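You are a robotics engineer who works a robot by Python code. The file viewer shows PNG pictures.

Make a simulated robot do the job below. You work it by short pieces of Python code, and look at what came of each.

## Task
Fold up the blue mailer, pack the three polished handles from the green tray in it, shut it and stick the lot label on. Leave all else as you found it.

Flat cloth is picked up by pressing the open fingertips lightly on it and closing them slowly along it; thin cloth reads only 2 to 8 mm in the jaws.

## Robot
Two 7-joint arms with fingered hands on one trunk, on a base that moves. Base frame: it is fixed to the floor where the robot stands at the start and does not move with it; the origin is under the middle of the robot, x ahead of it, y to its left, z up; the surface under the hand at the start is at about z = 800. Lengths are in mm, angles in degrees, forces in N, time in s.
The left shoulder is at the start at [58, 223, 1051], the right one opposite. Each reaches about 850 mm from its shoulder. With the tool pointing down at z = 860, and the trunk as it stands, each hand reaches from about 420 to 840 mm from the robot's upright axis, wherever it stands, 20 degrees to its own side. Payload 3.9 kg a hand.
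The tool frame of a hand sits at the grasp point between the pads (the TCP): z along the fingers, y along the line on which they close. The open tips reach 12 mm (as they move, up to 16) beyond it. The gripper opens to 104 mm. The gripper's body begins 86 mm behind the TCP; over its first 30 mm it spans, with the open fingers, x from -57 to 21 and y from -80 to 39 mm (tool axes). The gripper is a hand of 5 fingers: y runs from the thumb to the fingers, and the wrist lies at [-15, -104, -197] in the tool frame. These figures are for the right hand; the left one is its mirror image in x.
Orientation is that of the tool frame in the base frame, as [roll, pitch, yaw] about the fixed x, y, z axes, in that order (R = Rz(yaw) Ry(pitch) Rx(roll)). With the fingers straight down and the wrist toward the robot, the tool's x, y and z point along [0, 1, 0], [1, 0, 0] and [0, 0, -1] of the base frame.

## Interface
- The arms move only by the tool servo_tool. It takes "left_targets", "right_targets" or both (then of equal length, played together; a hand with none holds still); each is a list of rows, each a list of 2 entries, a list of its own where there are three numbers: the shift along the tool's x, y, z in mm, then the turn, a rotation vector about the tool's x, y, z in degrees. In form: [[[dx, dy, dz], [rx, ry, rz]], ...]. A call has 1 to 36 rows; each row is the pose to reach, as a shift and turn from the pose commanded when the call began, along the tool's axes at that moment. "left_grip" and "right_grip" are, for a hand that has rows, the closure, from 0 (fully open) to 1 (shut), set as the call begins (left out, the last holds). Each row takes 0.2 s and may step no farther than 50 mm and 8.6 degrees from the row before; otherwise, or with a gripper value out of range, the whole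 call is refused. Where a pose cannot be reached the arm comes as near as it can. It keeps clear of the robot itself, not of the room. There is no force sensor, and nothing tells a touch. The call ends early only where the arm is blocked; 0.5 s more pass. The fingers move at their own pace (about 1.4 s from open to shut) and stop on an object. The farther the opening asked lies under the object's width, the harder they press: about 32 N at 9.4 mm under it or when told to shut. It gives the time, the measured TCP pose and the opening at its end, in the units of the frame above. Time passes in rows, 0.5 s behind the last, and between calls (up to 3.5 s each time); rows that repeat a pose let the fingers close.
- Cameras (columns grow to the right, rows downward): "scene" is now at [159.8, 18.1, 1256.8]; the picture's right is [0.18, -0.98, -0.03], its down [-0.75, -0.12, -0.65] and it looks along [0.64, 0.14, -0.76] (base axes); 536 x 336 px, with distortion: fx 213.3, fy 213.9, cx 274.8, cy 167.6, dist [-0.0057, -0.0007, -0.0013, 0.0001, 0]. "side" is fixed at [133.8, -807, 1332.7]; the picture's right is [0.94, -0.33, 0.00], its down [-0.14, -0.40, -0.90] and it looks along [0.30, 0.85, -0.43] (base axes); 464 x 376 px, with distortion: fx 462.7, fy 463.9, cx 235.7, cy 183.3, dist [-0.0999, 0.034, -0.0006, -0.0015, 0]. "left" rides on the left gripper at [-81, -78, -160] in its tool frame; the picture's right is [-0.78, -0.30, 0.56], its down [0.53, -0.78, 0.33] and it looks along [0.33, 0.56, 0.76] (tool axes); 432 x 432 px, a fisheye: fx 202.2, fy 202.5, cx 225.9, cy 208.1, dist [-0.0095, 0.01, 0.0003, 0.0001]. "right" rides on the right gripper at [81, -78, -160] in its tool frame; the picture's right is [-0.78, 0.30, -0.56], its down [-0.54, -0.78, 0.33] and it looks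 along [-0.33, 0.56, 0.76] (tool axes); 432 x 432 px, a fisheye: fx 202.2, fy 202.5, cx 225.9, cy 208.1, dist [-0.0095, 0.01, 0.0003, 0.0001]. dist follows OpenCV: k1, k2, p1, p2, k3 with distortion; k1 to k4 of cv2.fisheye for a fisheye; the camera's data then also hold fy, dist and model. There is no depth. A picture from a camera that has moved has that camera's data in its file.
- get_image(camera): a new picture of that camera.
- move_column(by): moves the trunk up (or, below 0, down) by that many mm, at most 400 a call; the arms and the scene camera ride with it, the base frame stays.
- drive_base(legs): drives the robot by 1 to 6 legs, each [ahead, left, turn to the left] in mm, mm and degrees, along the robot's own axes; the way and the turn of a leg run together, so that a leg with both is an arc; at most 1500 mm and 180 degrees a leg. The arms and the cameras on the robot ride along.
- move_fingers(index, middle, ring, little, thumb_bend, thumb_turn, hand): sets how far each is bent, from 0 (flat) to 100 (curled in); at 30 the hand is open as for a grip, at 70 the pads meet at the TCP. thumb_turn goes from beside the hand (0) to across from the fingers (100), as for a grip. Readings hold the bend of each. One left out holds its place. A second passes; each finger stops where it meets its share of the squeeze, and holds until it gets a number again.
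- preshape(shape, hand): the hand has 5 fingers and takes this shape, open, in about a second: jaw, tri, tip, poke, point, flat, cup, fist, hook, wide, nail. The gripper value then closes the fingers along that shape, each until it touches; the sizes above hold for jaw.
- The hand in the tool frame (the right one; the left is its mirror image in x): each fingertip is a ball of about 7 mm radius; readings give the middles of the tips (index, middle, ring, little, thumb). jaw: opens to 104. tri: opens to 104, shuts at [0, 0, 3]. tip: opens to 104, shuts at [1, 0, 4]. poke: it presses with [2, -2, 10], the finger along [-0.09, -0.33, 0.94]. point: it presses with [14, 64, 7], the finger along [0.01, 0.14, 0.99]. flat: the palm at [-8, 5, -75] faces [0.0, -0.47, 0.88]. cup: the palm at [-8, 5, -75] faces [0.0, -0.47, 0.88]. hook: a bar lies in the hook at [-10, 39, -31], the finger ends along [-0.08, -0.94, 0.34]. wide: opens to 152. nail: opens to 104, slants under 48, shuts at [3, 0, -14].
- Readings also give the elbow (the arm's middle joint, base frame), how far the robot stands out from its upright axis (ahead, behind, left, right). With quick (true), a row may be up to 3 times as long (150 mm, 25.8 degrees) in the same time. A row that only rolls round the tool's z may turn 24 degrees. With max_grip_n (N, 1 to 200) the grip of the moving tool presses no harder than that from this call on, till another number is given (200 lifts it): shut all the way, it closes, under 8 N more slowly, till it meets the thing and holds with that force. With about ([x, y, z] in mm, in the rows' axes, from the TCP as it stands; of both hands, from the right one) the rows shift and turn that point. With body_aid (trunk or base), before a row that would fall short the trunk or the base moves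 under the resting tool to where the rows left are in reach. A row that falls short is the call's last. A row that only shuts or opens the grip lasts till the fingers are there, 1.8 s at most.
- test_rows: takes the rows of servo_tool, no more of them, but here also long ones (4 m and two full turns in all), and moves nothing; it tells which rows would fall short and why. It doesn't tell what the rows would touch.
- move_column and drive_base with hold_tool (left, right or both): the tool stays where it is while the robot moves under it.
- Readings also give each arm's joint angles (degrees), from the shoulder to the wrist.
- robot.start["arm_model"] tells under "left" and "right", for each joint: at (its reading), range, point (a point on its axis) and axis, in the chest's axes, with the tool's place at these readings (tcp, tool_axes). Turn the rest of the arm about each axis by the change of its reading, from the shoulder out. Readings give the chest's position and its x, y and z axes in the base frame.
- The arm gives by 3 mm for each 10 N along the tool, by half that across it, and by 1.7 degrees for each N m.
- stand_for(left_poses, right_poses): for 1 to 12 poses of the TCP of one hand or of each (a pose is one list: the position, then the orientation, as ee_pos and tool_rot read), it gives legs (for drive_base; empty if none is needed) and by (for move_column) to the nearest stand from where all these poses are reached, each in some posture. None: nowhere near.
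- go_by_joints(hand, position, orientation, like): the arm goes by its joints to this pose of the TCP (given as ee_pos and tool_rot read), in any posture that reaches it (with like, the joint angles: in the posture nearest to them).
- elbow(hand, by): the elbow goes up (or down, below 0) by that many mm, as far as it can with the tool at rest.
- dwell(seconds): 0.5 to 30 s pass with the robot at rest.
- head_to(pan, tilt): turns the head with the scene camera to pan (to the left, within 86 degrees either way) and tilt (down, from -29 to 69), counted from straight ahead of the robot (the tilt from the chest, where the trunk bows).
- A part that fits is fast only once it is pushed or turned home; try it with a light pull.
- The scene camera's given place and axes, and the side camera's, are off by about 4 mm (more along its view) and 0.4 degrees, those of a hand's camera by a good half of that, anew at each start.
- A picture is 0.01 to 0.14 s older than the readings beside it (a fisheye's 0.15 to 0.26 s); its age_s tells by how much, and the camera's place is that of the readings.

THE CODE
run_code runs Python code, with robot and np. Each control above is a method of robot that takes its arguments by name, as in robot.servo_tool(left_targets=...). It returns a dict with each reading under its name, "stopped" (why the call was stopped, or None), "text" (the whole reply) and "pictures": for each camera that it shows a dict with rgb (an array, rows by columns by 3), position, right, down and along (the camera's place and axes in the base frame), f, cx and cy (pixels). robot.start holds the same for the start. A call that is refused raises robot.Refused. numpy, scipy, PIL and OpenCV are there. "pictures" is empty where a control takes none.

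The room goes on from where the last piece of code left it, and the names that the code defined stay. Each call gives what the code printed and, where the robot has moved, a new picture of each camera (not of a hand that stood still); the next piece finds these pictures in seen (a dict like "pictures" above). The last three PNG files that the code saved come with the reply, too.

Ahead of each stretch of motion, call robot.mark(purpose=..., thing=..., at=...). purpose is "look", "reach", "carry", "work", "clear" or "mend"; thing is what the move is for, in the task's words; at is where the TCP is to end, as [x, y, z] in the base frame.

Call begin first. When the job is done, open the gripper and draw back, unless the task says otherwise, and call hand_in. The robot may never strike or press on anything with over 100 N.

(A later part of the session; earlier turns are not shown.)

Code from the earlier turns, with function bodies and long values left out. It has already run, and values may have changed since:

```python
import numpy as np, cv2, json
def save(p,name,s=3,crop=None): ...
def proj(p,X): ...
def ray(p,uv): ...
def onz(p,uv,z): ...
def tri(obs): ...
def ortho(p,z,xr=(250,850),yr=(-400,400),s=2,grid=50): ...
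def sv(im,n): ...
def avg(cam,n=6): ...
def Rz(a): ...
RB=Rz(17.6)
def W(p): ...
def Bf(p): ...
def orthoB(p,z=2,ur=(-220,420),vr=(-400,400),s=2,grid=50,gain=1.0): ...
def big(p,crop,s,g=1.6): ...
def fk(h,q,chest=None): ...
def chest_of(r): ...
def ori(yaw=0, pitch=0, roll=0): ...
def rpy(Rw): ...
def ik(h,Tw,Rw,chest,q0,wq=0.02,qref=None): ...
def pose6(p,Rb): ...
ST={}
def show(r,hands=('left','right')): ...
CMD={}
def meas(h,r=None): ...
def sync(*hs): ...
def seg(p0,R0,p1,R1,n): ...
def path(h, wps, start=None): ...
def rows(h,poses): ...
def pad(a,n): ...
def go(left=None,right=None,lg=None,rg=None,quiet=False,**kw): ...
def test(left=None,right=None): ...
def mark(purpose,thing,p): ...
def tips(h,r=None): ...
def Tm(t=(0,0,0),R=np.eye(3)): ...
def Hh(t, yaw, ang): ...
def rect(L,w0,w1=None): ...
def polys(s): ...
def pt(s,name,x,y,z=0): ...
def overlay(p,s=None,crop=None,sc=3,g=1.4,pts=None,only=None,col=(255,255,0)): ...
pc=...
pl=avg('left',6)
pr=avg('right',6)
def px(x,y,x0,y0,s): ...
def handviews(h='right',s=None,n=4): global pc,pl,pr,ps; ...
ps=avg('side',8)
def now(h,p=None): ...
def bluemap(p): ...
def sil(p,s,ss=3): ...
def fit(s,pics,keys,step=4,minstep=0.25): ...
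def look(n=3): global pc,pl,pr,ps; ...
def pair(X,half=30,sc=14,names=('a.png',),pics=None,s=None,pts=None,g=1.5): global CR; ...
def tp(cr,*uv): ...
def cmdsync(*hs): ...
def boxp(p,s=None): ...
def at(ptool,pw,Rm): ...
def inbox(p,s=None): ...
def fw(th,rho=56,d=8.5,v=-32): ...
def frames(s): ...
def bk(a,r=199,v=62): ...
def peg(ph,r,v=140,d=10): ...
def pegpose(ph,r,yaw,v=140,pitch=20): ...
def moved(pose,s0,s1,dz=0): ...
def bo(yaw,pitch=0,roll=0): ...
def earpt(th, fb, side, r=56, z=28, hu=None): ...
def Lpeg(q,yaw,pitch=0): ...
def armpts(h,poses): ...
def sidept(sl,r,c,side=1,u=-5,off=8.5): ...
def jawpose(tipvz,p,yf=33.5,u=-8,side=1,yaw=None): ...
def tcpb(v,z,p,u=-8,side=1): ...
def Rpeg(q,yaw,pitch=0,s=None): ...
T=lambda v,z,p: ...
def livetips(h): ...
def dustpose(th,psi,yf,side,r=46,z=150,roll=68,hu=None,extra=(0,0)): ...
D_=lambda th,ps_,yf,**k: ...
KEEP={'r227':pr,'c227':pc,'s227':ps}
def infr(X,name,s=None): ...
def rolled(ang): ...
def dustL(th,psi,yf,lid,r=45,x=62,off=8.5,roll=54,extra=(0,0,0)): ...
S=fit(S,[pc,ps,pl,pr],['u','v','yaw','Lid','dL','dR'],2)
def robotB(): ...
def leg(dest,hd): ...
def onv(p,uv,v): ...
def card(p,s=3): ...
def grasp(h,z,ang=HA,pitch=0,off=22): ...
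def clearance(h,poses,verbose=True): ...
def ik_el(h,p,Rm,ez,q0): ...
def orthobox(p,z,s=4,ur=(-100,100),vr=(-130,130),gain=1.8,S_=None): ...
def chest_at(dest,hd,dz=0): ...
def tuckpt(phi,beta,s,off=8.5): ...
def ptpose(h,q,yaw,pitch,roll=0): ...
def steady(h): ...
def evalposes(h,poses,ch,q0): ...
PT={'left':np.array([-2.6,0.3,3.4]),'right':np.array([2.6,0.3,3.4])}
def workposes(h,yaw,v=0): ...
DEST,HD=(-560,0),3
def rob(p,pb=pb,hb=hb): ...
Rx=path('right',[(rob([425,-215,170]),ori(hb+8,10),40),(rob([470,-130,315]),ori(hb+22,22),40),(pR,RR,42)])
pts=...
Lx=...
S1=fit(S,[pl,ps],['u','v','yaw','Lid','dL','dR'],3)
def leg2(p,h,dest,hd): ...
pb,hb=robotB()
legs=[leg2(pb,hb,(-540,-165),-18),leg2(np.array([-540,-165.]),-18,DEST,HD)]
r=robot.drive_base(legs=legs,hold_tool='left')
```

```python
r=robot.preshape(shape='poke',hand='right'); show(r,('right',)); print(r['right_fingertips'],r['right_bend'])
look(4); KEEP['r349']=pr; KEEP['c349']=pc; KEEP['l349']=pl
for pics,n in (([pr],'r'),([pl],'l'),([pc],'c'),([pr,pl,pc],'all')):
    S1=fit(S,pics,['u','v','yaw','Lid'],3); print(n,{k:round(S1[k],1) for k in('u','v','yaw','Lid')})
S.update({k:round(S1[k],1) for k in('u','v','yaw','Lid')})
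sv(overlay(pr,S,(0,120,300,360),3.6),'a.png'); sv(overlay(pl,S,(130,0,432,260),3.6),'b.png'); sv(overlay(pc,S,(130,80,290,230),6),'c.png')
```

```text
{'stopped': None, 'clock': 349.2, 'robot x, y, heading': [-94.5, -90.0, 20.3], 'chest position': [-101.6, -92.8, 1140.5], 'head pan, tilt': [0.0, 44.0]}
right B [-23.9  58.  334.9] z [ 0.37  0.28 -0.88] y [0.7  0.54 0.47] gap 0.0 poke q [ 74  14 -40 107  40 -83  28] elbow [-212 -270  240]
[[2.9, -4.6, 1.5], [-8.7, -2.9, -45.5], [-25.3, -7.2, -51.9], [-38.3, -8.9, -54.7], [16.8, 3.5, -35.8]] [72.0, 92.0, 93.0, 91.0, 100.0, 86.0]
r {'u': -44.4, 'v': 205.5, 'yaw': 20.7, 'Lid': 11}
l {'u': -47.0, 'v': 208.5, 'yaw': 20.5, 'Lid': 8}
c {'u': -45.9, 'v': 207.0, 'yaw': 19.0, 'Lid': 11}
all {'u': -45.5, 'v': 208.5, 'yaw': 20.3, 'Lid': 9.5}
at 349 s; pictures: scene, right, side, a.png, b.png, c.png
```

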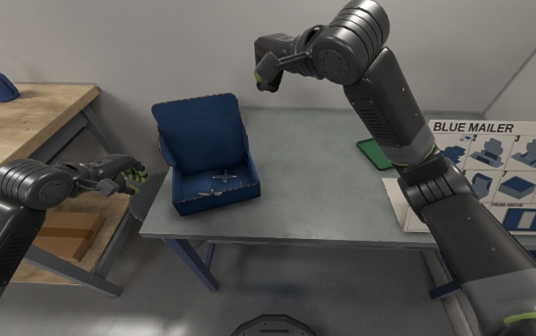

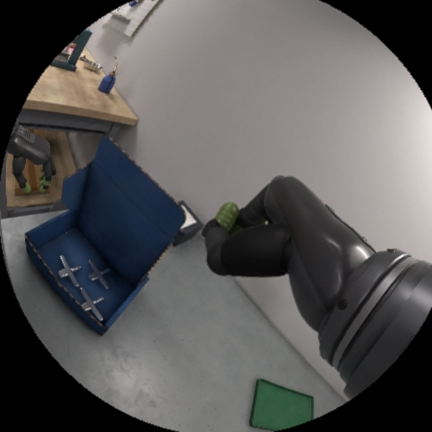

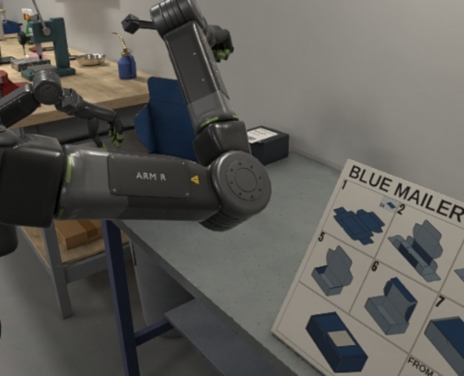

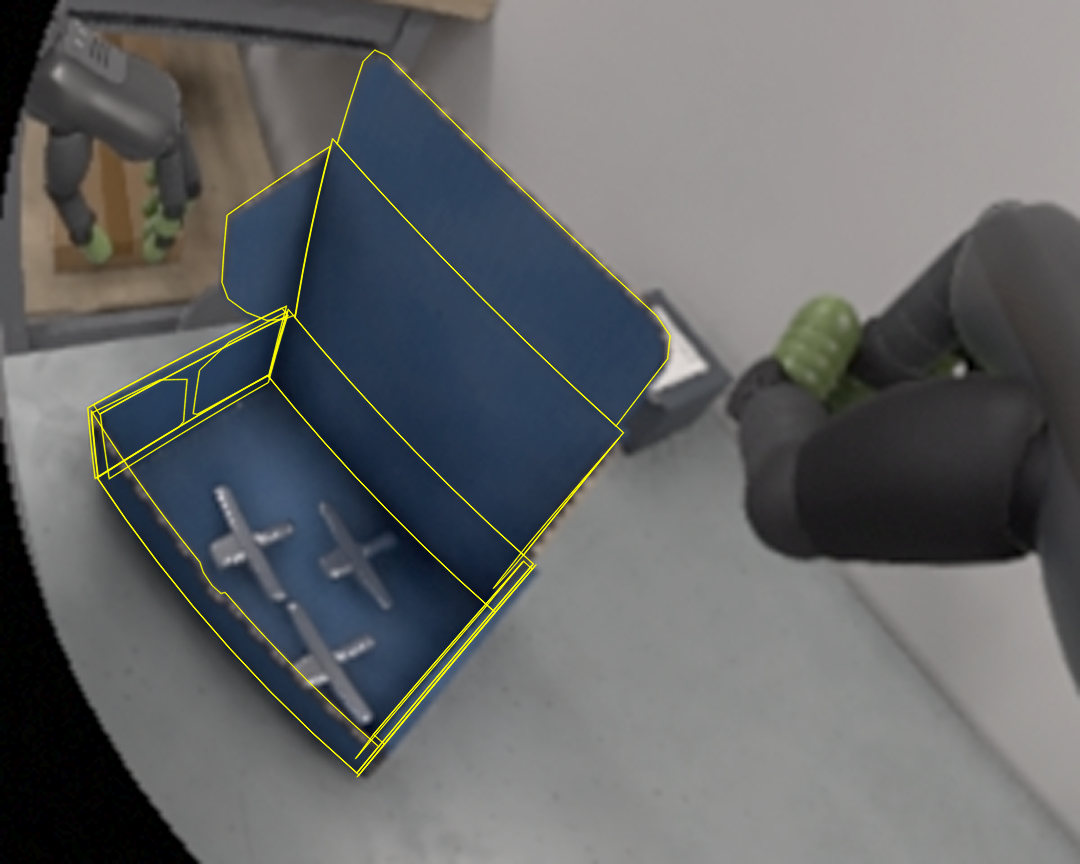

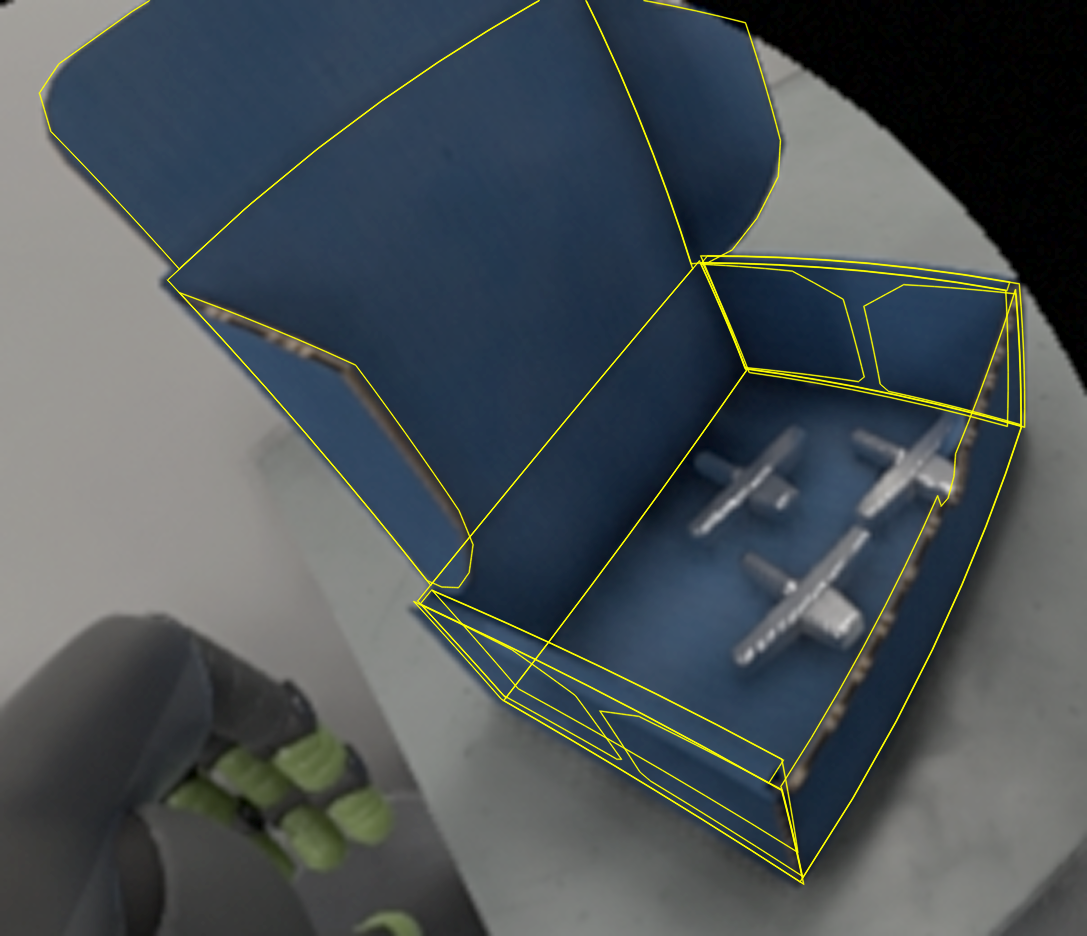

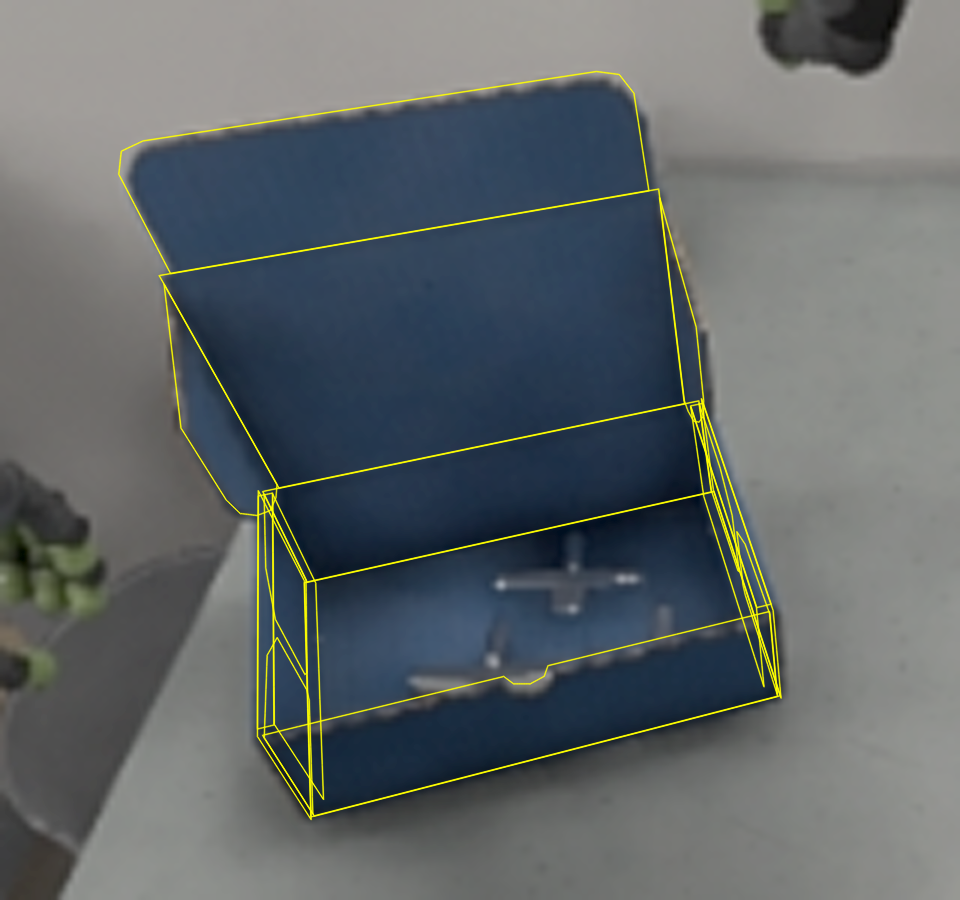

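```python
S.update(u=-45.5,v=206.5,yaw=20.4,Lid=10.5,F=88)
HUU=78.0
def tuckpt(phi,beta,s,off=8.5):
    f=np.radians(phi); t=np.radians(phi-beta)
    e=np.array([HUU-149*np.cos(f),71.5+149*np.sin(f)]); d=np.array([-np.cos(t),np.sin(t)]); n=np.array([np.sin(t),np.cos(t)])
    return e+s*d+off*n
PT['right']=np.array([2.9,-4.6,1.5])
def tk(phi,beta,s,pit,off=8.5,yaw=20,v=0):
    q=tuckpt(phi,beta,s,off); return ptpose('right',[q[0],v,q[1]],yaw,pit)
def wp(pose,st,*a): return (pose[0],pose[1],st)+a
R1=path('right',[wp(ptpose('right',[45,-40,322],20,28),40),wp(ptpose('right',[70,-5,305],20,26),25),wp(tk(81.5,0,52,25,16),18),wp(tk(78,1,52,25),12),wp(tk(70,3,51.5,26),15),wp(tk(62,5,51,27),15),wp(tk(54,7,50.5,28),15)])
print(len(R1)); test(right=R1); armpts('right',R1[::3])
```

```text
16
every row is in reach
right fingertips at the last pose, as now bent (base frame): [[303.0, 233.0, 1036.0], [303.0, 211.0, 1078.0], [313.0, 197.0, 1083.0], [322.0, 187.0, 1084.0], [287.0, 233.0, 1074.0]]
[ 75   9 -42 102  37 -80  28] err 0.0 elbow [-205. -245.  246.] wrist [-149.  -36.  458.]
[ 79  -3 -47  83  33 -71  26] err 0.0 elbow [-202. -172.  267.] wrist [-116.   53.  451.]
[ 79  -9 -50  73  30 -67  26] err 0.0 elbow [-209. -137.  268.] wrist [-104.  100.  425.]
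[ 75  -7 -52  80  28 -70  30] err 0.0 elbow [-212. -147.  247.] wrist [-126.   95.  408.]
[ 70  -4 -53  93  24 -74  34] err 0.0 elbow [-218. -167.  219.] wrist [-168.   78.  390.]
[ 65  -1 -56 104  19 -77  38] err 0.0 elbow [-229. -185.  189.] wrist [-208.   62.  363.]
at 349 s; pictures: scene, side
```

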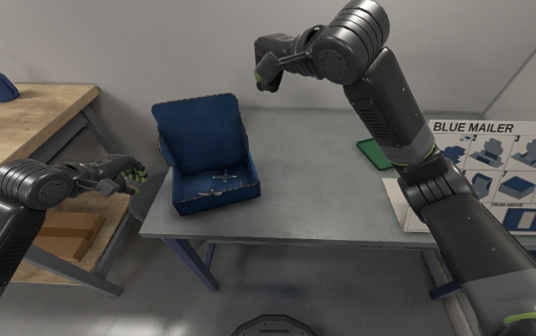

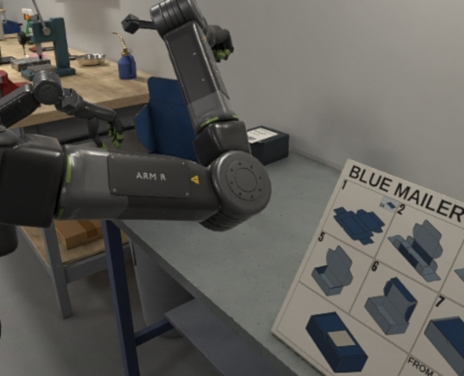

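```python
robot.mark(purpose='work',thing='lid of the blue mailer',at=W(R1[-1][0]).round(0).tolist())
r=go(right=R1)
look(3)
S1=fit(dict(S,Lid=38,Tk=7),[pl,pc],['u','v','yaw','Lid','Tk'],3); print({k:round(S1[k],1) for k in('u','v','yaw','Lid','Tk')})
sv(big(pr,(20,100,340,420),3.2),'a.png'); sv(big(pl,(160,0,432,260),3.8),'b.png'); sv(big(pc,(130,80,290,230),6),'c.png')
print(inbox(livetips('right')[0]).round(1))
```

```text
{'stopped': None, 'clock': 353.7, 'robot x, y, heading': [-94.5, -90.0, 20.3], 'chest position': [-102.1, -91.9, 1140.1], 'head pan, tilt': [0.0, 44.0]}
right B [-76.8 191.7 239.9] z [ 0.36  0.31 -0.88] y [0.67 0.57 0.48] gap 0.0 poke q [ 80   7 -71 105  27 -71  56] elbow [-200 -226  266]
   right meas-cmd [-0.3 -1.6  1.6] rot [ 0.2 -0.4 -0.3]
{'u': -45.5, 'v': 209.5, 'yaw': 20.9, 'Lid': 37.6, 'Tk': 4.0}
[-33.2   1.7 238. ]
at 354 s; pictures: scene, right, side, a.png, b.png, c.png
```

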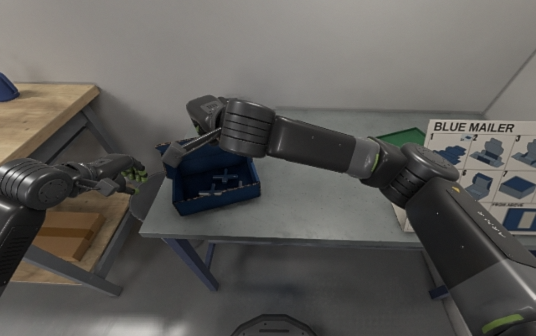

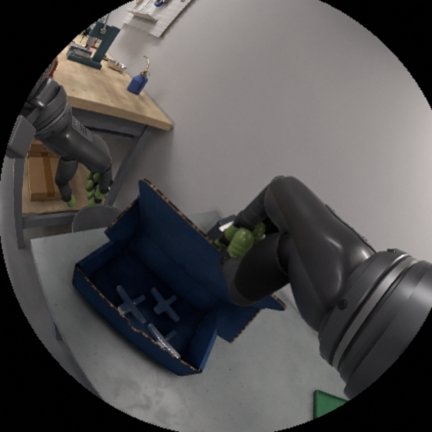

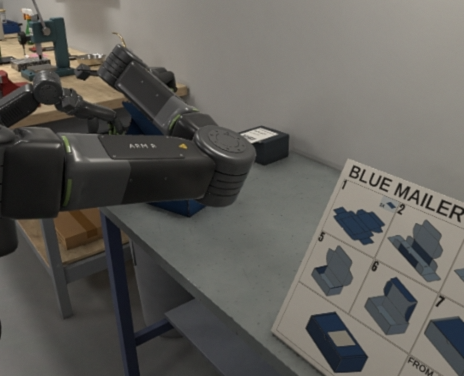

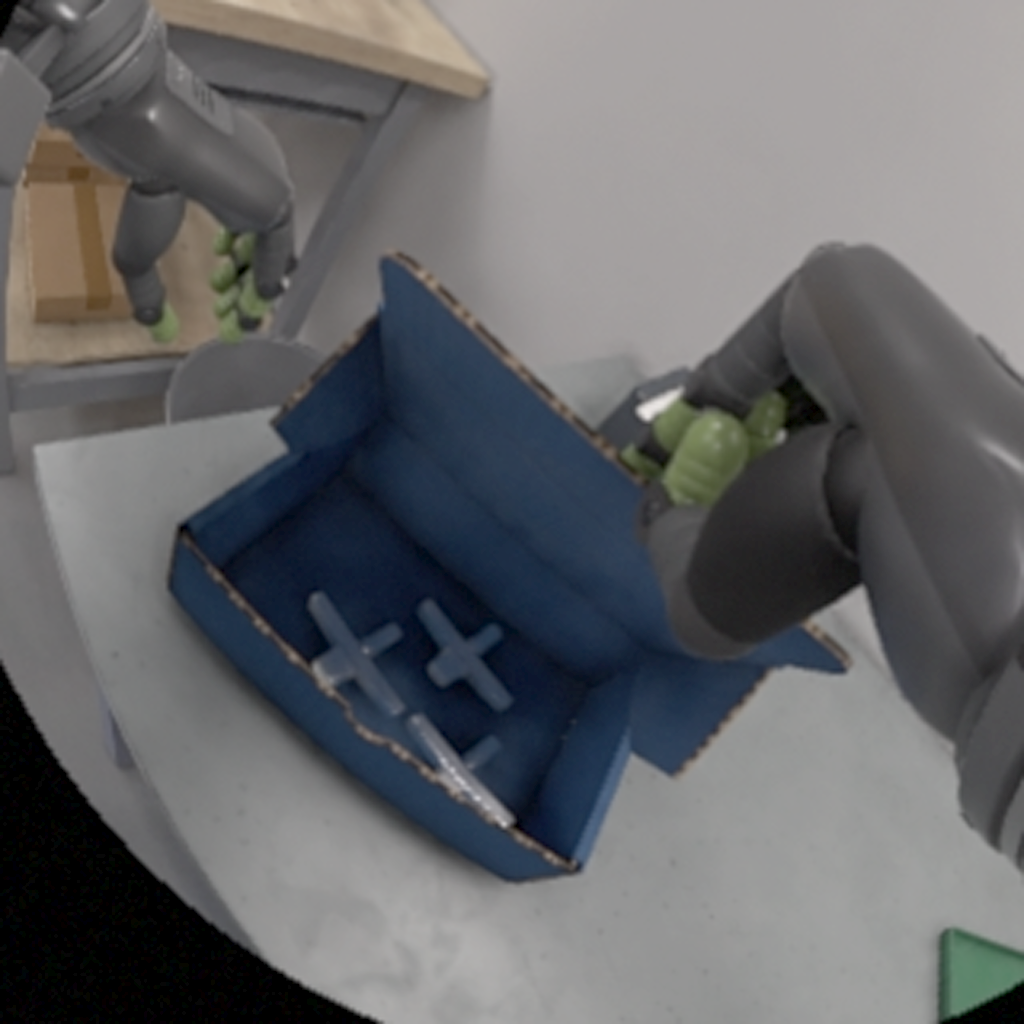

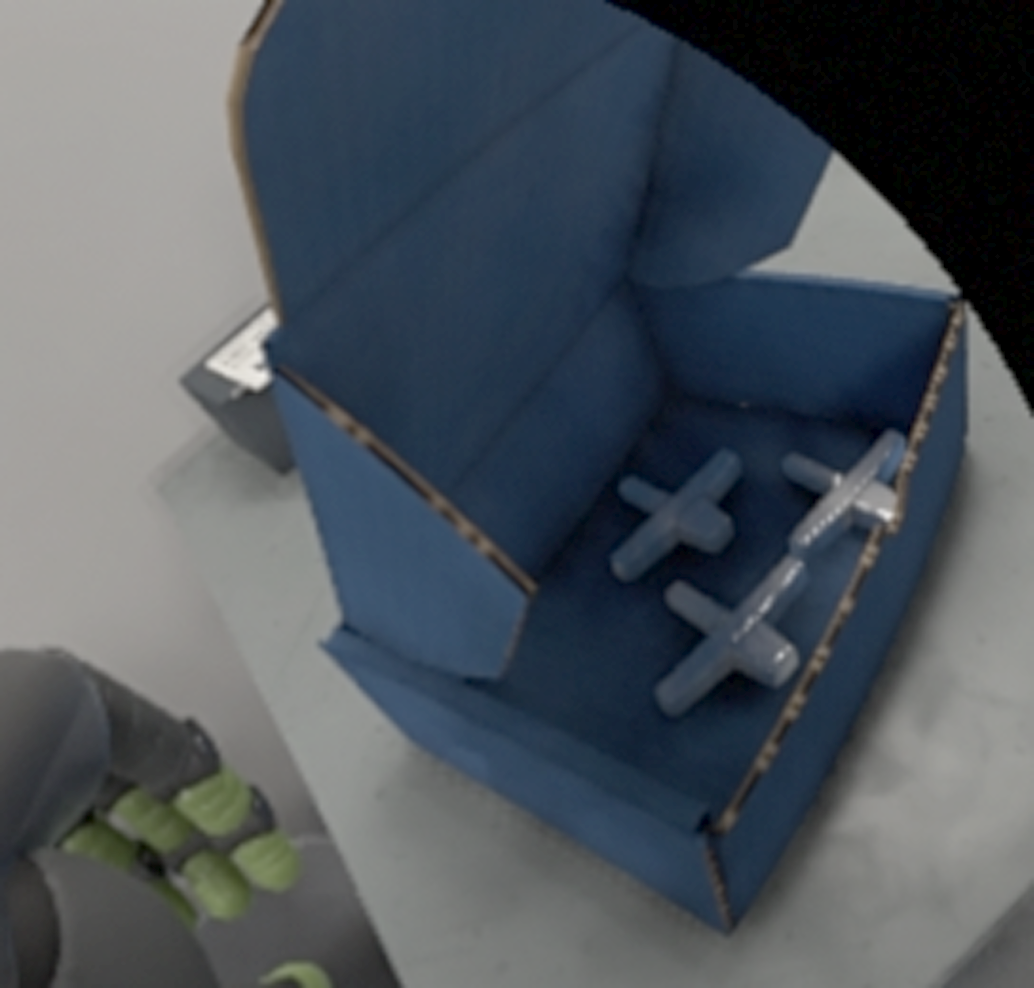

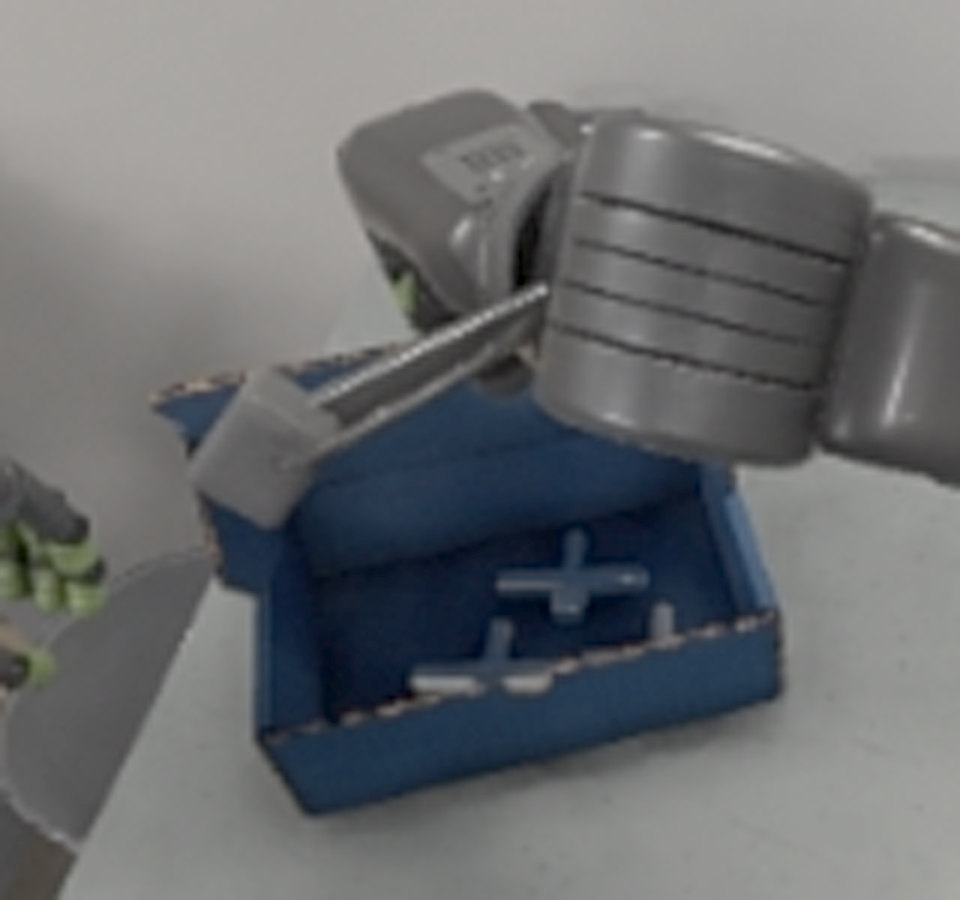

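```python
R2=path('right',[wp(tk(46,7,50,29),16),wp(tk(38,8,49,30),16),wp(tk(30,9,48,31),16),wp(tk(22,9,47,32),16),wp(tk(14,10,46,33),16),wp(tk(8,10,45.5,33),12),wp(tk(3,10,45,34),9)])
L2=path('left',[(boxp([55,195,100]),bo(-48,10),18,6),(boxp([112,150,100]),bo(-72,10),18,6),(boxp([112,85,95]),bo(-84,10),18,6)])
print(len(R2),len(L2)); test(left=L2,right=R2); armpts('right',R2[::3]); armpts('left',L2[::3])
robot.mark(purpose='work',thing='lid of the blue mailer',at=W(R2[-1][0]).round(0).tolist())
r=go(left=L2,right=R2,lg=0.5,max_grip_n=200)
look(3)
S1=fit(dict(S,Lid=89,Tk=8),[pl,pc,pr],['u','v','yaw','Lid','Tk'],3); print({k:round(S1[k],1) for k in('u','v','yaw','Lid','Tk')})
sv(overlay(pr,S1,(20,100,340,420),3.2,only=['F','Tk','Lid']),'a.png'); sv(big(pl,(130,40,432,342),3.4),'b.png'); sv(big(pc,(130,110,290,260),6),'c.png')
print(inbox(livetips('right')[0]).round(1))
```

```text
14 13
every row is in reach
left fingertips at the last pose, as now bent (base frame): [[378.0, 377.0, 894.0], [391.0, 389.0, 895.0], [402.0, 401.0, 899.0], [412.0, 411.0, 911.0], [357.0, 408.0, 889.0]]
right fingertips at the last pose, as now bent (base frame): [[245.0, 191.0, 886.0], [238.0, 158.0, 925.0], [247.0, 143.0, 929.0], [255.0, 133.0, 935.0], [227.0, 169.0, 920.0]]
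[ 78   8 -72 107  25 -71  57] err 0.0 elbow [-202. -229.  255.] wrist [-218.   58.  353.]
[ 73  10 -75 114  18 -72  61] err 0.0 elbow [-211. -242.  228.] wrist [-248.   45.  317.]
[ 68  12 -79 117   9 -72  64] err 0.0 elbow [-224. -253.  199.] wrist [-270.   36.  276.]
[ 62  14 -83 118   0 -69  66] err 0.0 elbow [-240. -264.  171.] wrist [-285.   29.  231.]
[ 59  15 -85 117  -5 -67  68] err 0.0 elbow [-252. -270.  154.] wrist [-289.   27.  201.]
[ 11  54   6 115  56 -69   6] err 0.0 elbow [-510.  495.  152.] wrist [-239.  435.  273.]
[ 27  51   0  96  71 -73 -23] err 0.0 elbow [-454.  484.  153.] wrist [-177.  485.  276.]
[ 42  44  -8  79  77 -80 -42] err 0.0 elbow [-391.  460.  163.] wrist [-112.  498.  276.]
[ 54  38 -13  63  78 -87 -57] err 0.0 elbow [-337.  433.  183.] wrist [-54. 491. 275.]
[ 59  32 -17  56  78 -89 -64] err 0.0 elbow [-306.  405.  193.] wrist [-18. 455. 271.]
{'stopped': None, 'clock': 357.7, 'robot x, y, heading': [-94.5, -89.9, 20.3], 'chest position': [-102.0, -91.8, 1140.8], 'head pan, tilt': [0.0, 44.0]}
left B [ 29.6 325.9  94.2] z [ 0.07 -0.15 -0.99] y [ 0.44 -0.88  0.17] gap 50.8 jaw q [ 60  34 -22  57  82 -87 -63] elbow [-313  417  197]
right B [-151.8  165.3   89. ] z [ 0.42  0.36 -0.83] y [0.63 0.54 0.56] gap 0.0 poke q [ 58  15 -85 118  -7 -66  68] elbow [-255 -272  150]
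   left meas-cmd [-0.2  0.7 -0.8] rot [ 0.3  0.3 -0.1]
   right meas-cmd [-1.3 -0.3  2.9] rot [-0.1  0.2 -0.1]
{'u': -50.4, 'v': 209.1, 'yaw': 20.3, 'Lid': 86.4, 'Tk': 10.2}
[-111.6    2.1   86. ]
at 358 s; pictures: scene, right, left, side, a.png, b.png, c.png
```

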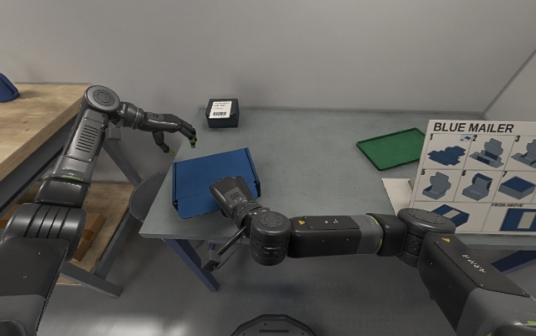

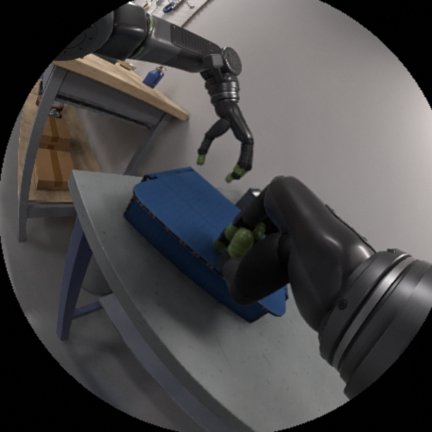

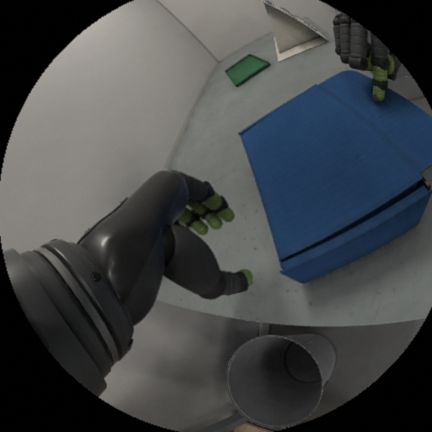

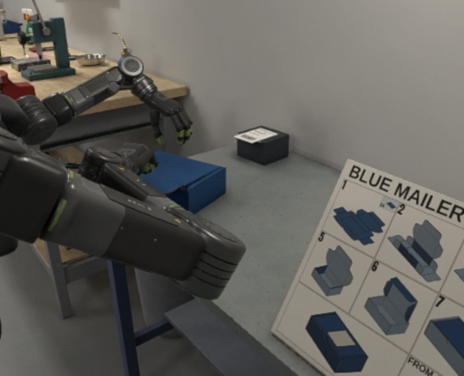

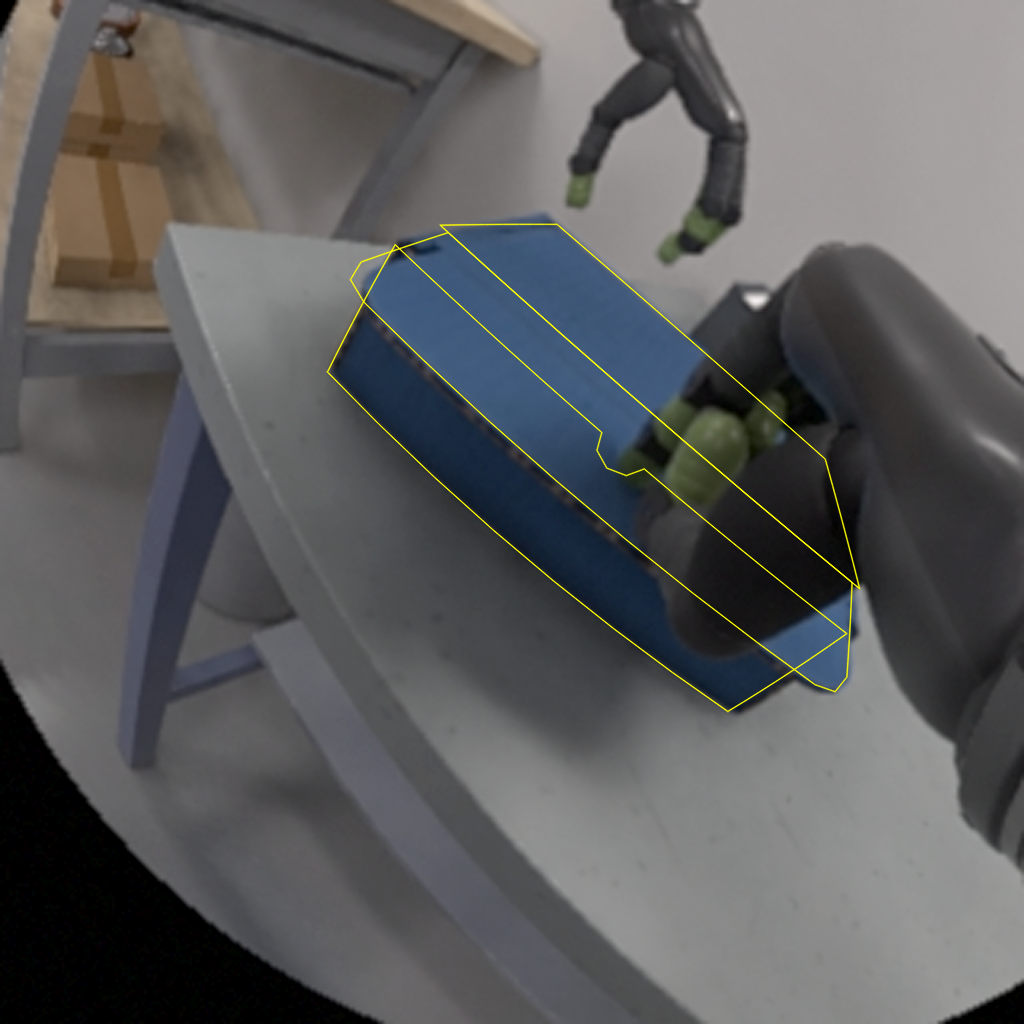

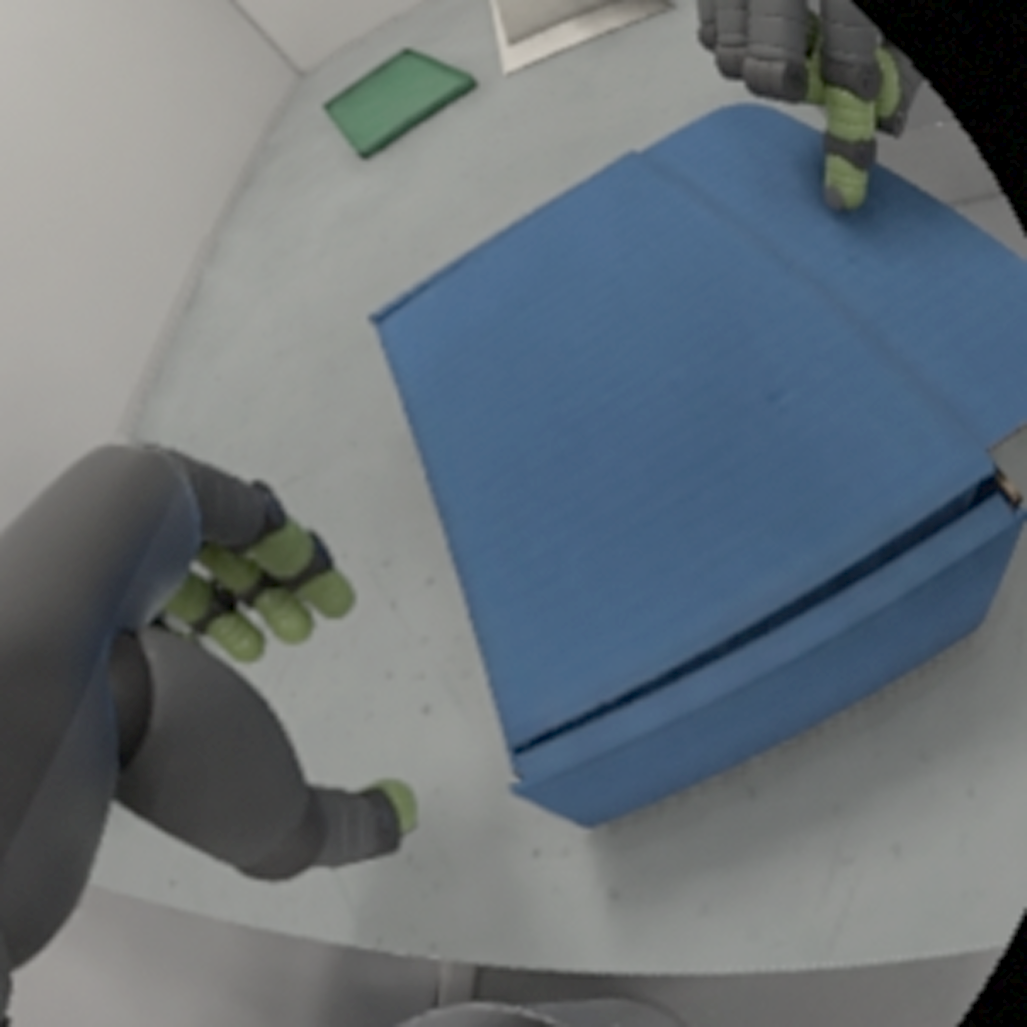

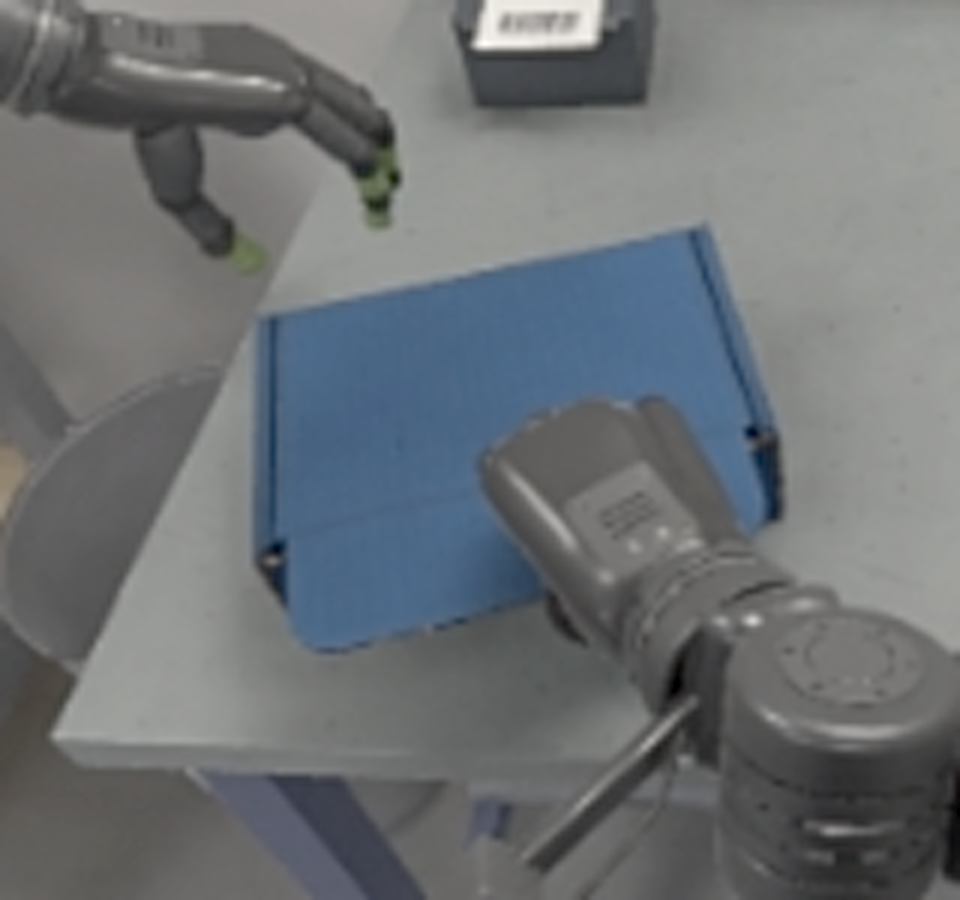

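```python
KEEP['l358']=pl; KEEP['c358']=pc; KEEP['r358']=pr
A=lambda x,y:(pl,px(x,y,130,40,3.4)); C=lambda x,y:(pc,px(x,y,130,110,6)); B_=lambda x,y:(pr,px(x,y,20,100,3.2))
for n,ob in {'crease L':[A(991,450),C(288,537)],'lid FL':[A(996,468),C(274,541)],'lid FR':[A(635,153),C(757,427)],'lid BL':[A(516,748),C(279,318)],'wall BL':[A(512,790),C(257,318),B_(548,213)],'wall BR':[A(372,318),C(706,224)]}.items():
    X,res=tri(ob); print(n,inbox(Bf(X)).round(1),np.array(res).tolist())
for z in (80,83): print(z,[inbox(Bf(onz(*A(*xy),W([0,0,z])[2]))).round(1) for xy in [(648,156),(820,282),(991,450)]],'tip edge',[inbox(Bf(onz(*A(*xy),W([0,0,z-6])[2]))).round(1) for xy in [(900,178),(1000,248)]])
tp_=livetips('right')[0]; print(inbox(tp_), 'fingertip by left cam', inbox(Bf(onz(*A(846,190),W(tp_)[2]))).round(1))
sv(overlay(pl,dict(S,Lid=88.5,Tk=8),(230,40,432,300),4.5,only=['F','Tk','Lid','sL','Bk'],pts=[tp_]),'a.png')
```

```text
crease L [-76.4 104.6  80.2] [[-2.1, -1.2], [-0.7, 0.5]]
lid FL [-75.1 109.9  79. ] [[-1.1, -0.6], [-0.4, 0.3]]
lid FR [ -76.2 -106.6   77.3] [[-0.5, -0.2], [-0.1, 0.3]]
lid BL [ 74.5 109.3  68.5] [[-0.9, -0.5], [-0.2, 0.2]]
wall BL [ 77.6 120.2  70.8] [[-0.8, -1.6], [-0.4, -0.2], [-0.7, 0.4]]
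wall BR [  75.6 -116.3   70.6] [[-0.3, -0.1], [-0.0, 0.1]]
80 [array([-77.3, -92.4,  80. ]), array([-77.1,  26.8,  80. ]), array([-77.4, 106.5,  80. ])] tip edge [array([-145.8,   -4.4,   74. ]), array([-144.5,   47.9,   74. ])]
83 [array([-75.4, -87.2,  83. ]), array([-75.2,  29.8,  83. ]), array([-75.6, 107.9,  83. ])] tip edge [array([-142.7,   -1. ,   77. ]), array([-141.5,   50.4,   77. ])]
[-111.57916307    2.05447612   86.        ] fingertip by left cam [-113.1    1.1   86. ]
at 358 s; pictures: scene, side, a.png
```

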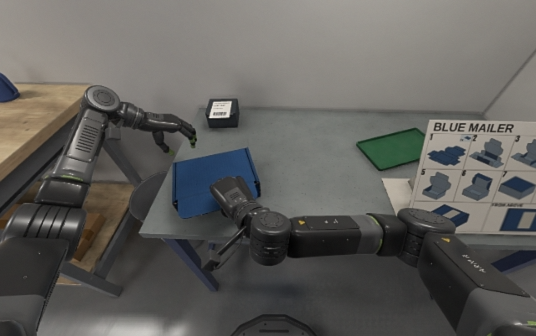

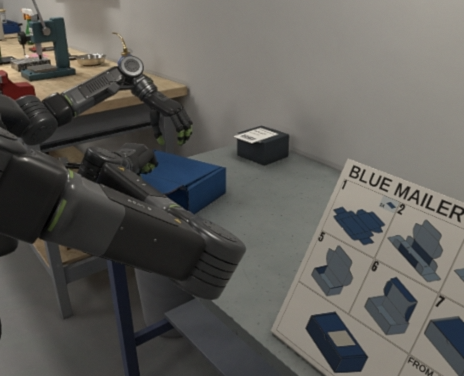

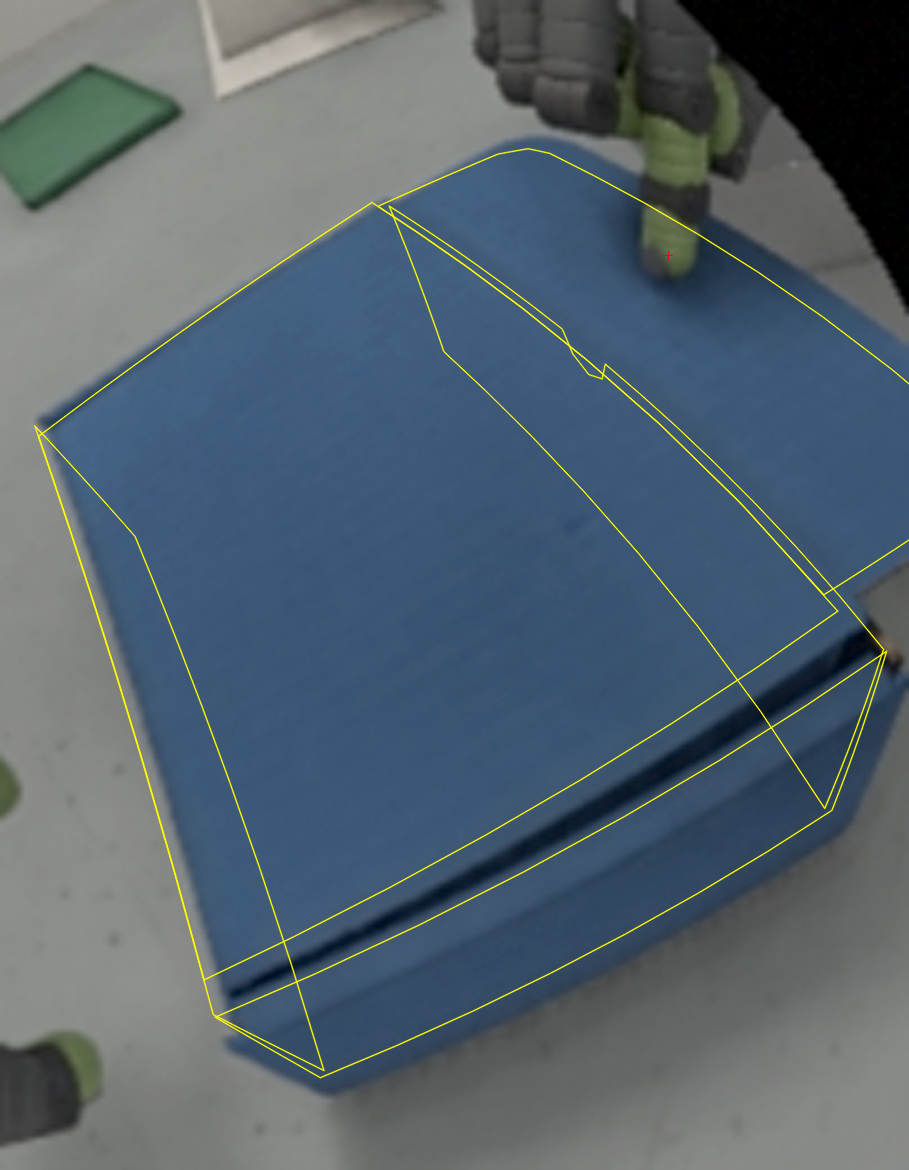

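```python
def tuckpt(phi,beta,s,off=8.5):
    f=np.radians(phi); t=np.radians(phi-beta)
    e=np.array([76-150*np.cos(f),71.5+150*np.sin(f)]); d=np.array([-np.cos(t),np.sin(t)]); n=np.array([np.sin(t),np.cos(t)])
    return e+s*d+off*n
L3=path('left',[(boxp([105,35,70]),bo(-86,10),26),(boxp([99,20,50]),bo(-86,10),16),(boxp([93,20,50]),bo(-86,10),4)])
R3=[CMD['right']]*4+path('right',[wp(tk(3,20,39,35),6),wp(tk(3.5,32,38.5,36),6),wp(tk(4,45,37.5,37),6),wp(tk(5.5,60,36.5,38),6),wp(tk(8.5,72,35.5,39),6),wp(tk(14,82,35,40),7)])
print(len(L3),len(R3)); test(left=L3,right=R3)
robot.mark(purpose='work',thing='tuck flap of the blue mailer',at=W(R3[-1][0]).round(0).tolist())
r=go(left=L3,right=R3)
look(3)
S1=fit(dict(S,Lid=78,Tk=82,Bk=90),[pl,pc,pr],['u','v','yaw','Lid'],3); print({k:round(S1[k],1) for k in('u','v','yaw','Lid','Tk')})
sv(big(pr,(70,120,330,360),4,2.0),'a.png'); sv(big(pl,(150,40,432,342),3.4),'b.png'); sv(big(pc,(130,110,290,260),6,2.0),'c.png')
print(inbox(livetips('right')[0]).round(1), np.array([inbox(t) for t in livetips('left')]).round(1))
```

```text
7 16
every row is in reach
left fingertips at the last pose, as now bent (base frame): [[412.0, 304.0, 852.0], [425.0, 314.0, 852.0], [437.0, 325.0, 856.0], [448.0, 336.0, 868.0], [373.0, 356.0, 842.0]]
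right fingertips at the last pose, as now bent (base frame): [[267.0, 208.0, 883.0], [256.0, 171.0, 918.0], [265.0, 155.0, 922.0], [273.0, 144.0, 927.0], [245.0, 182.0, 914.0]]
{'stopped': None, 'clock': 361.4, 'robot x, y, heading': [-94.4, -89.8, 20.3], 'chest position': [-100.6, -92.3, 1140.0], 'head pan, tilt': [0.0, 44.0]}
left B [ 33.3 258.   50.5] z [ 0.07 -0.16 -0.99] y [ 0.41 -0.9   0.17] gap 52.8 jaw q [ 55  29 -24  61  79 -82 -61] elbow [-309  391  170]
right B [-129.2  172.3   84.5] z [ 0.49  0.42 -0.77] y [0.58 0.5  0.64] gap 0.0 poke q [ 56  16 -86 113 -16 -59  73] elbow [-261 -275  144]
   left meas-cmd [-1.4  0.4  0.5] rot [ 0.1  0.2 -0. ]
   right meas-cmd [-2.7 -2.   1.9] rot [0.  0.1 0.2]
{'u': -47.0, 'v': 212.1, 'yaw': 20.5, 'Lid': 76.5, 'Tk': 82}
[-81.8   2.9  85. ] [[ 87.7 -14.1  52. ]
 [104.6 -12.   52. ]
 [120.8 -10.7  56. ]
 [136.3  -8.8  68. ]
 [ 88.7  53.7  42. ]]
at 361 s; pictures: scene, right, left, side, a.png, b.png, c.png
```

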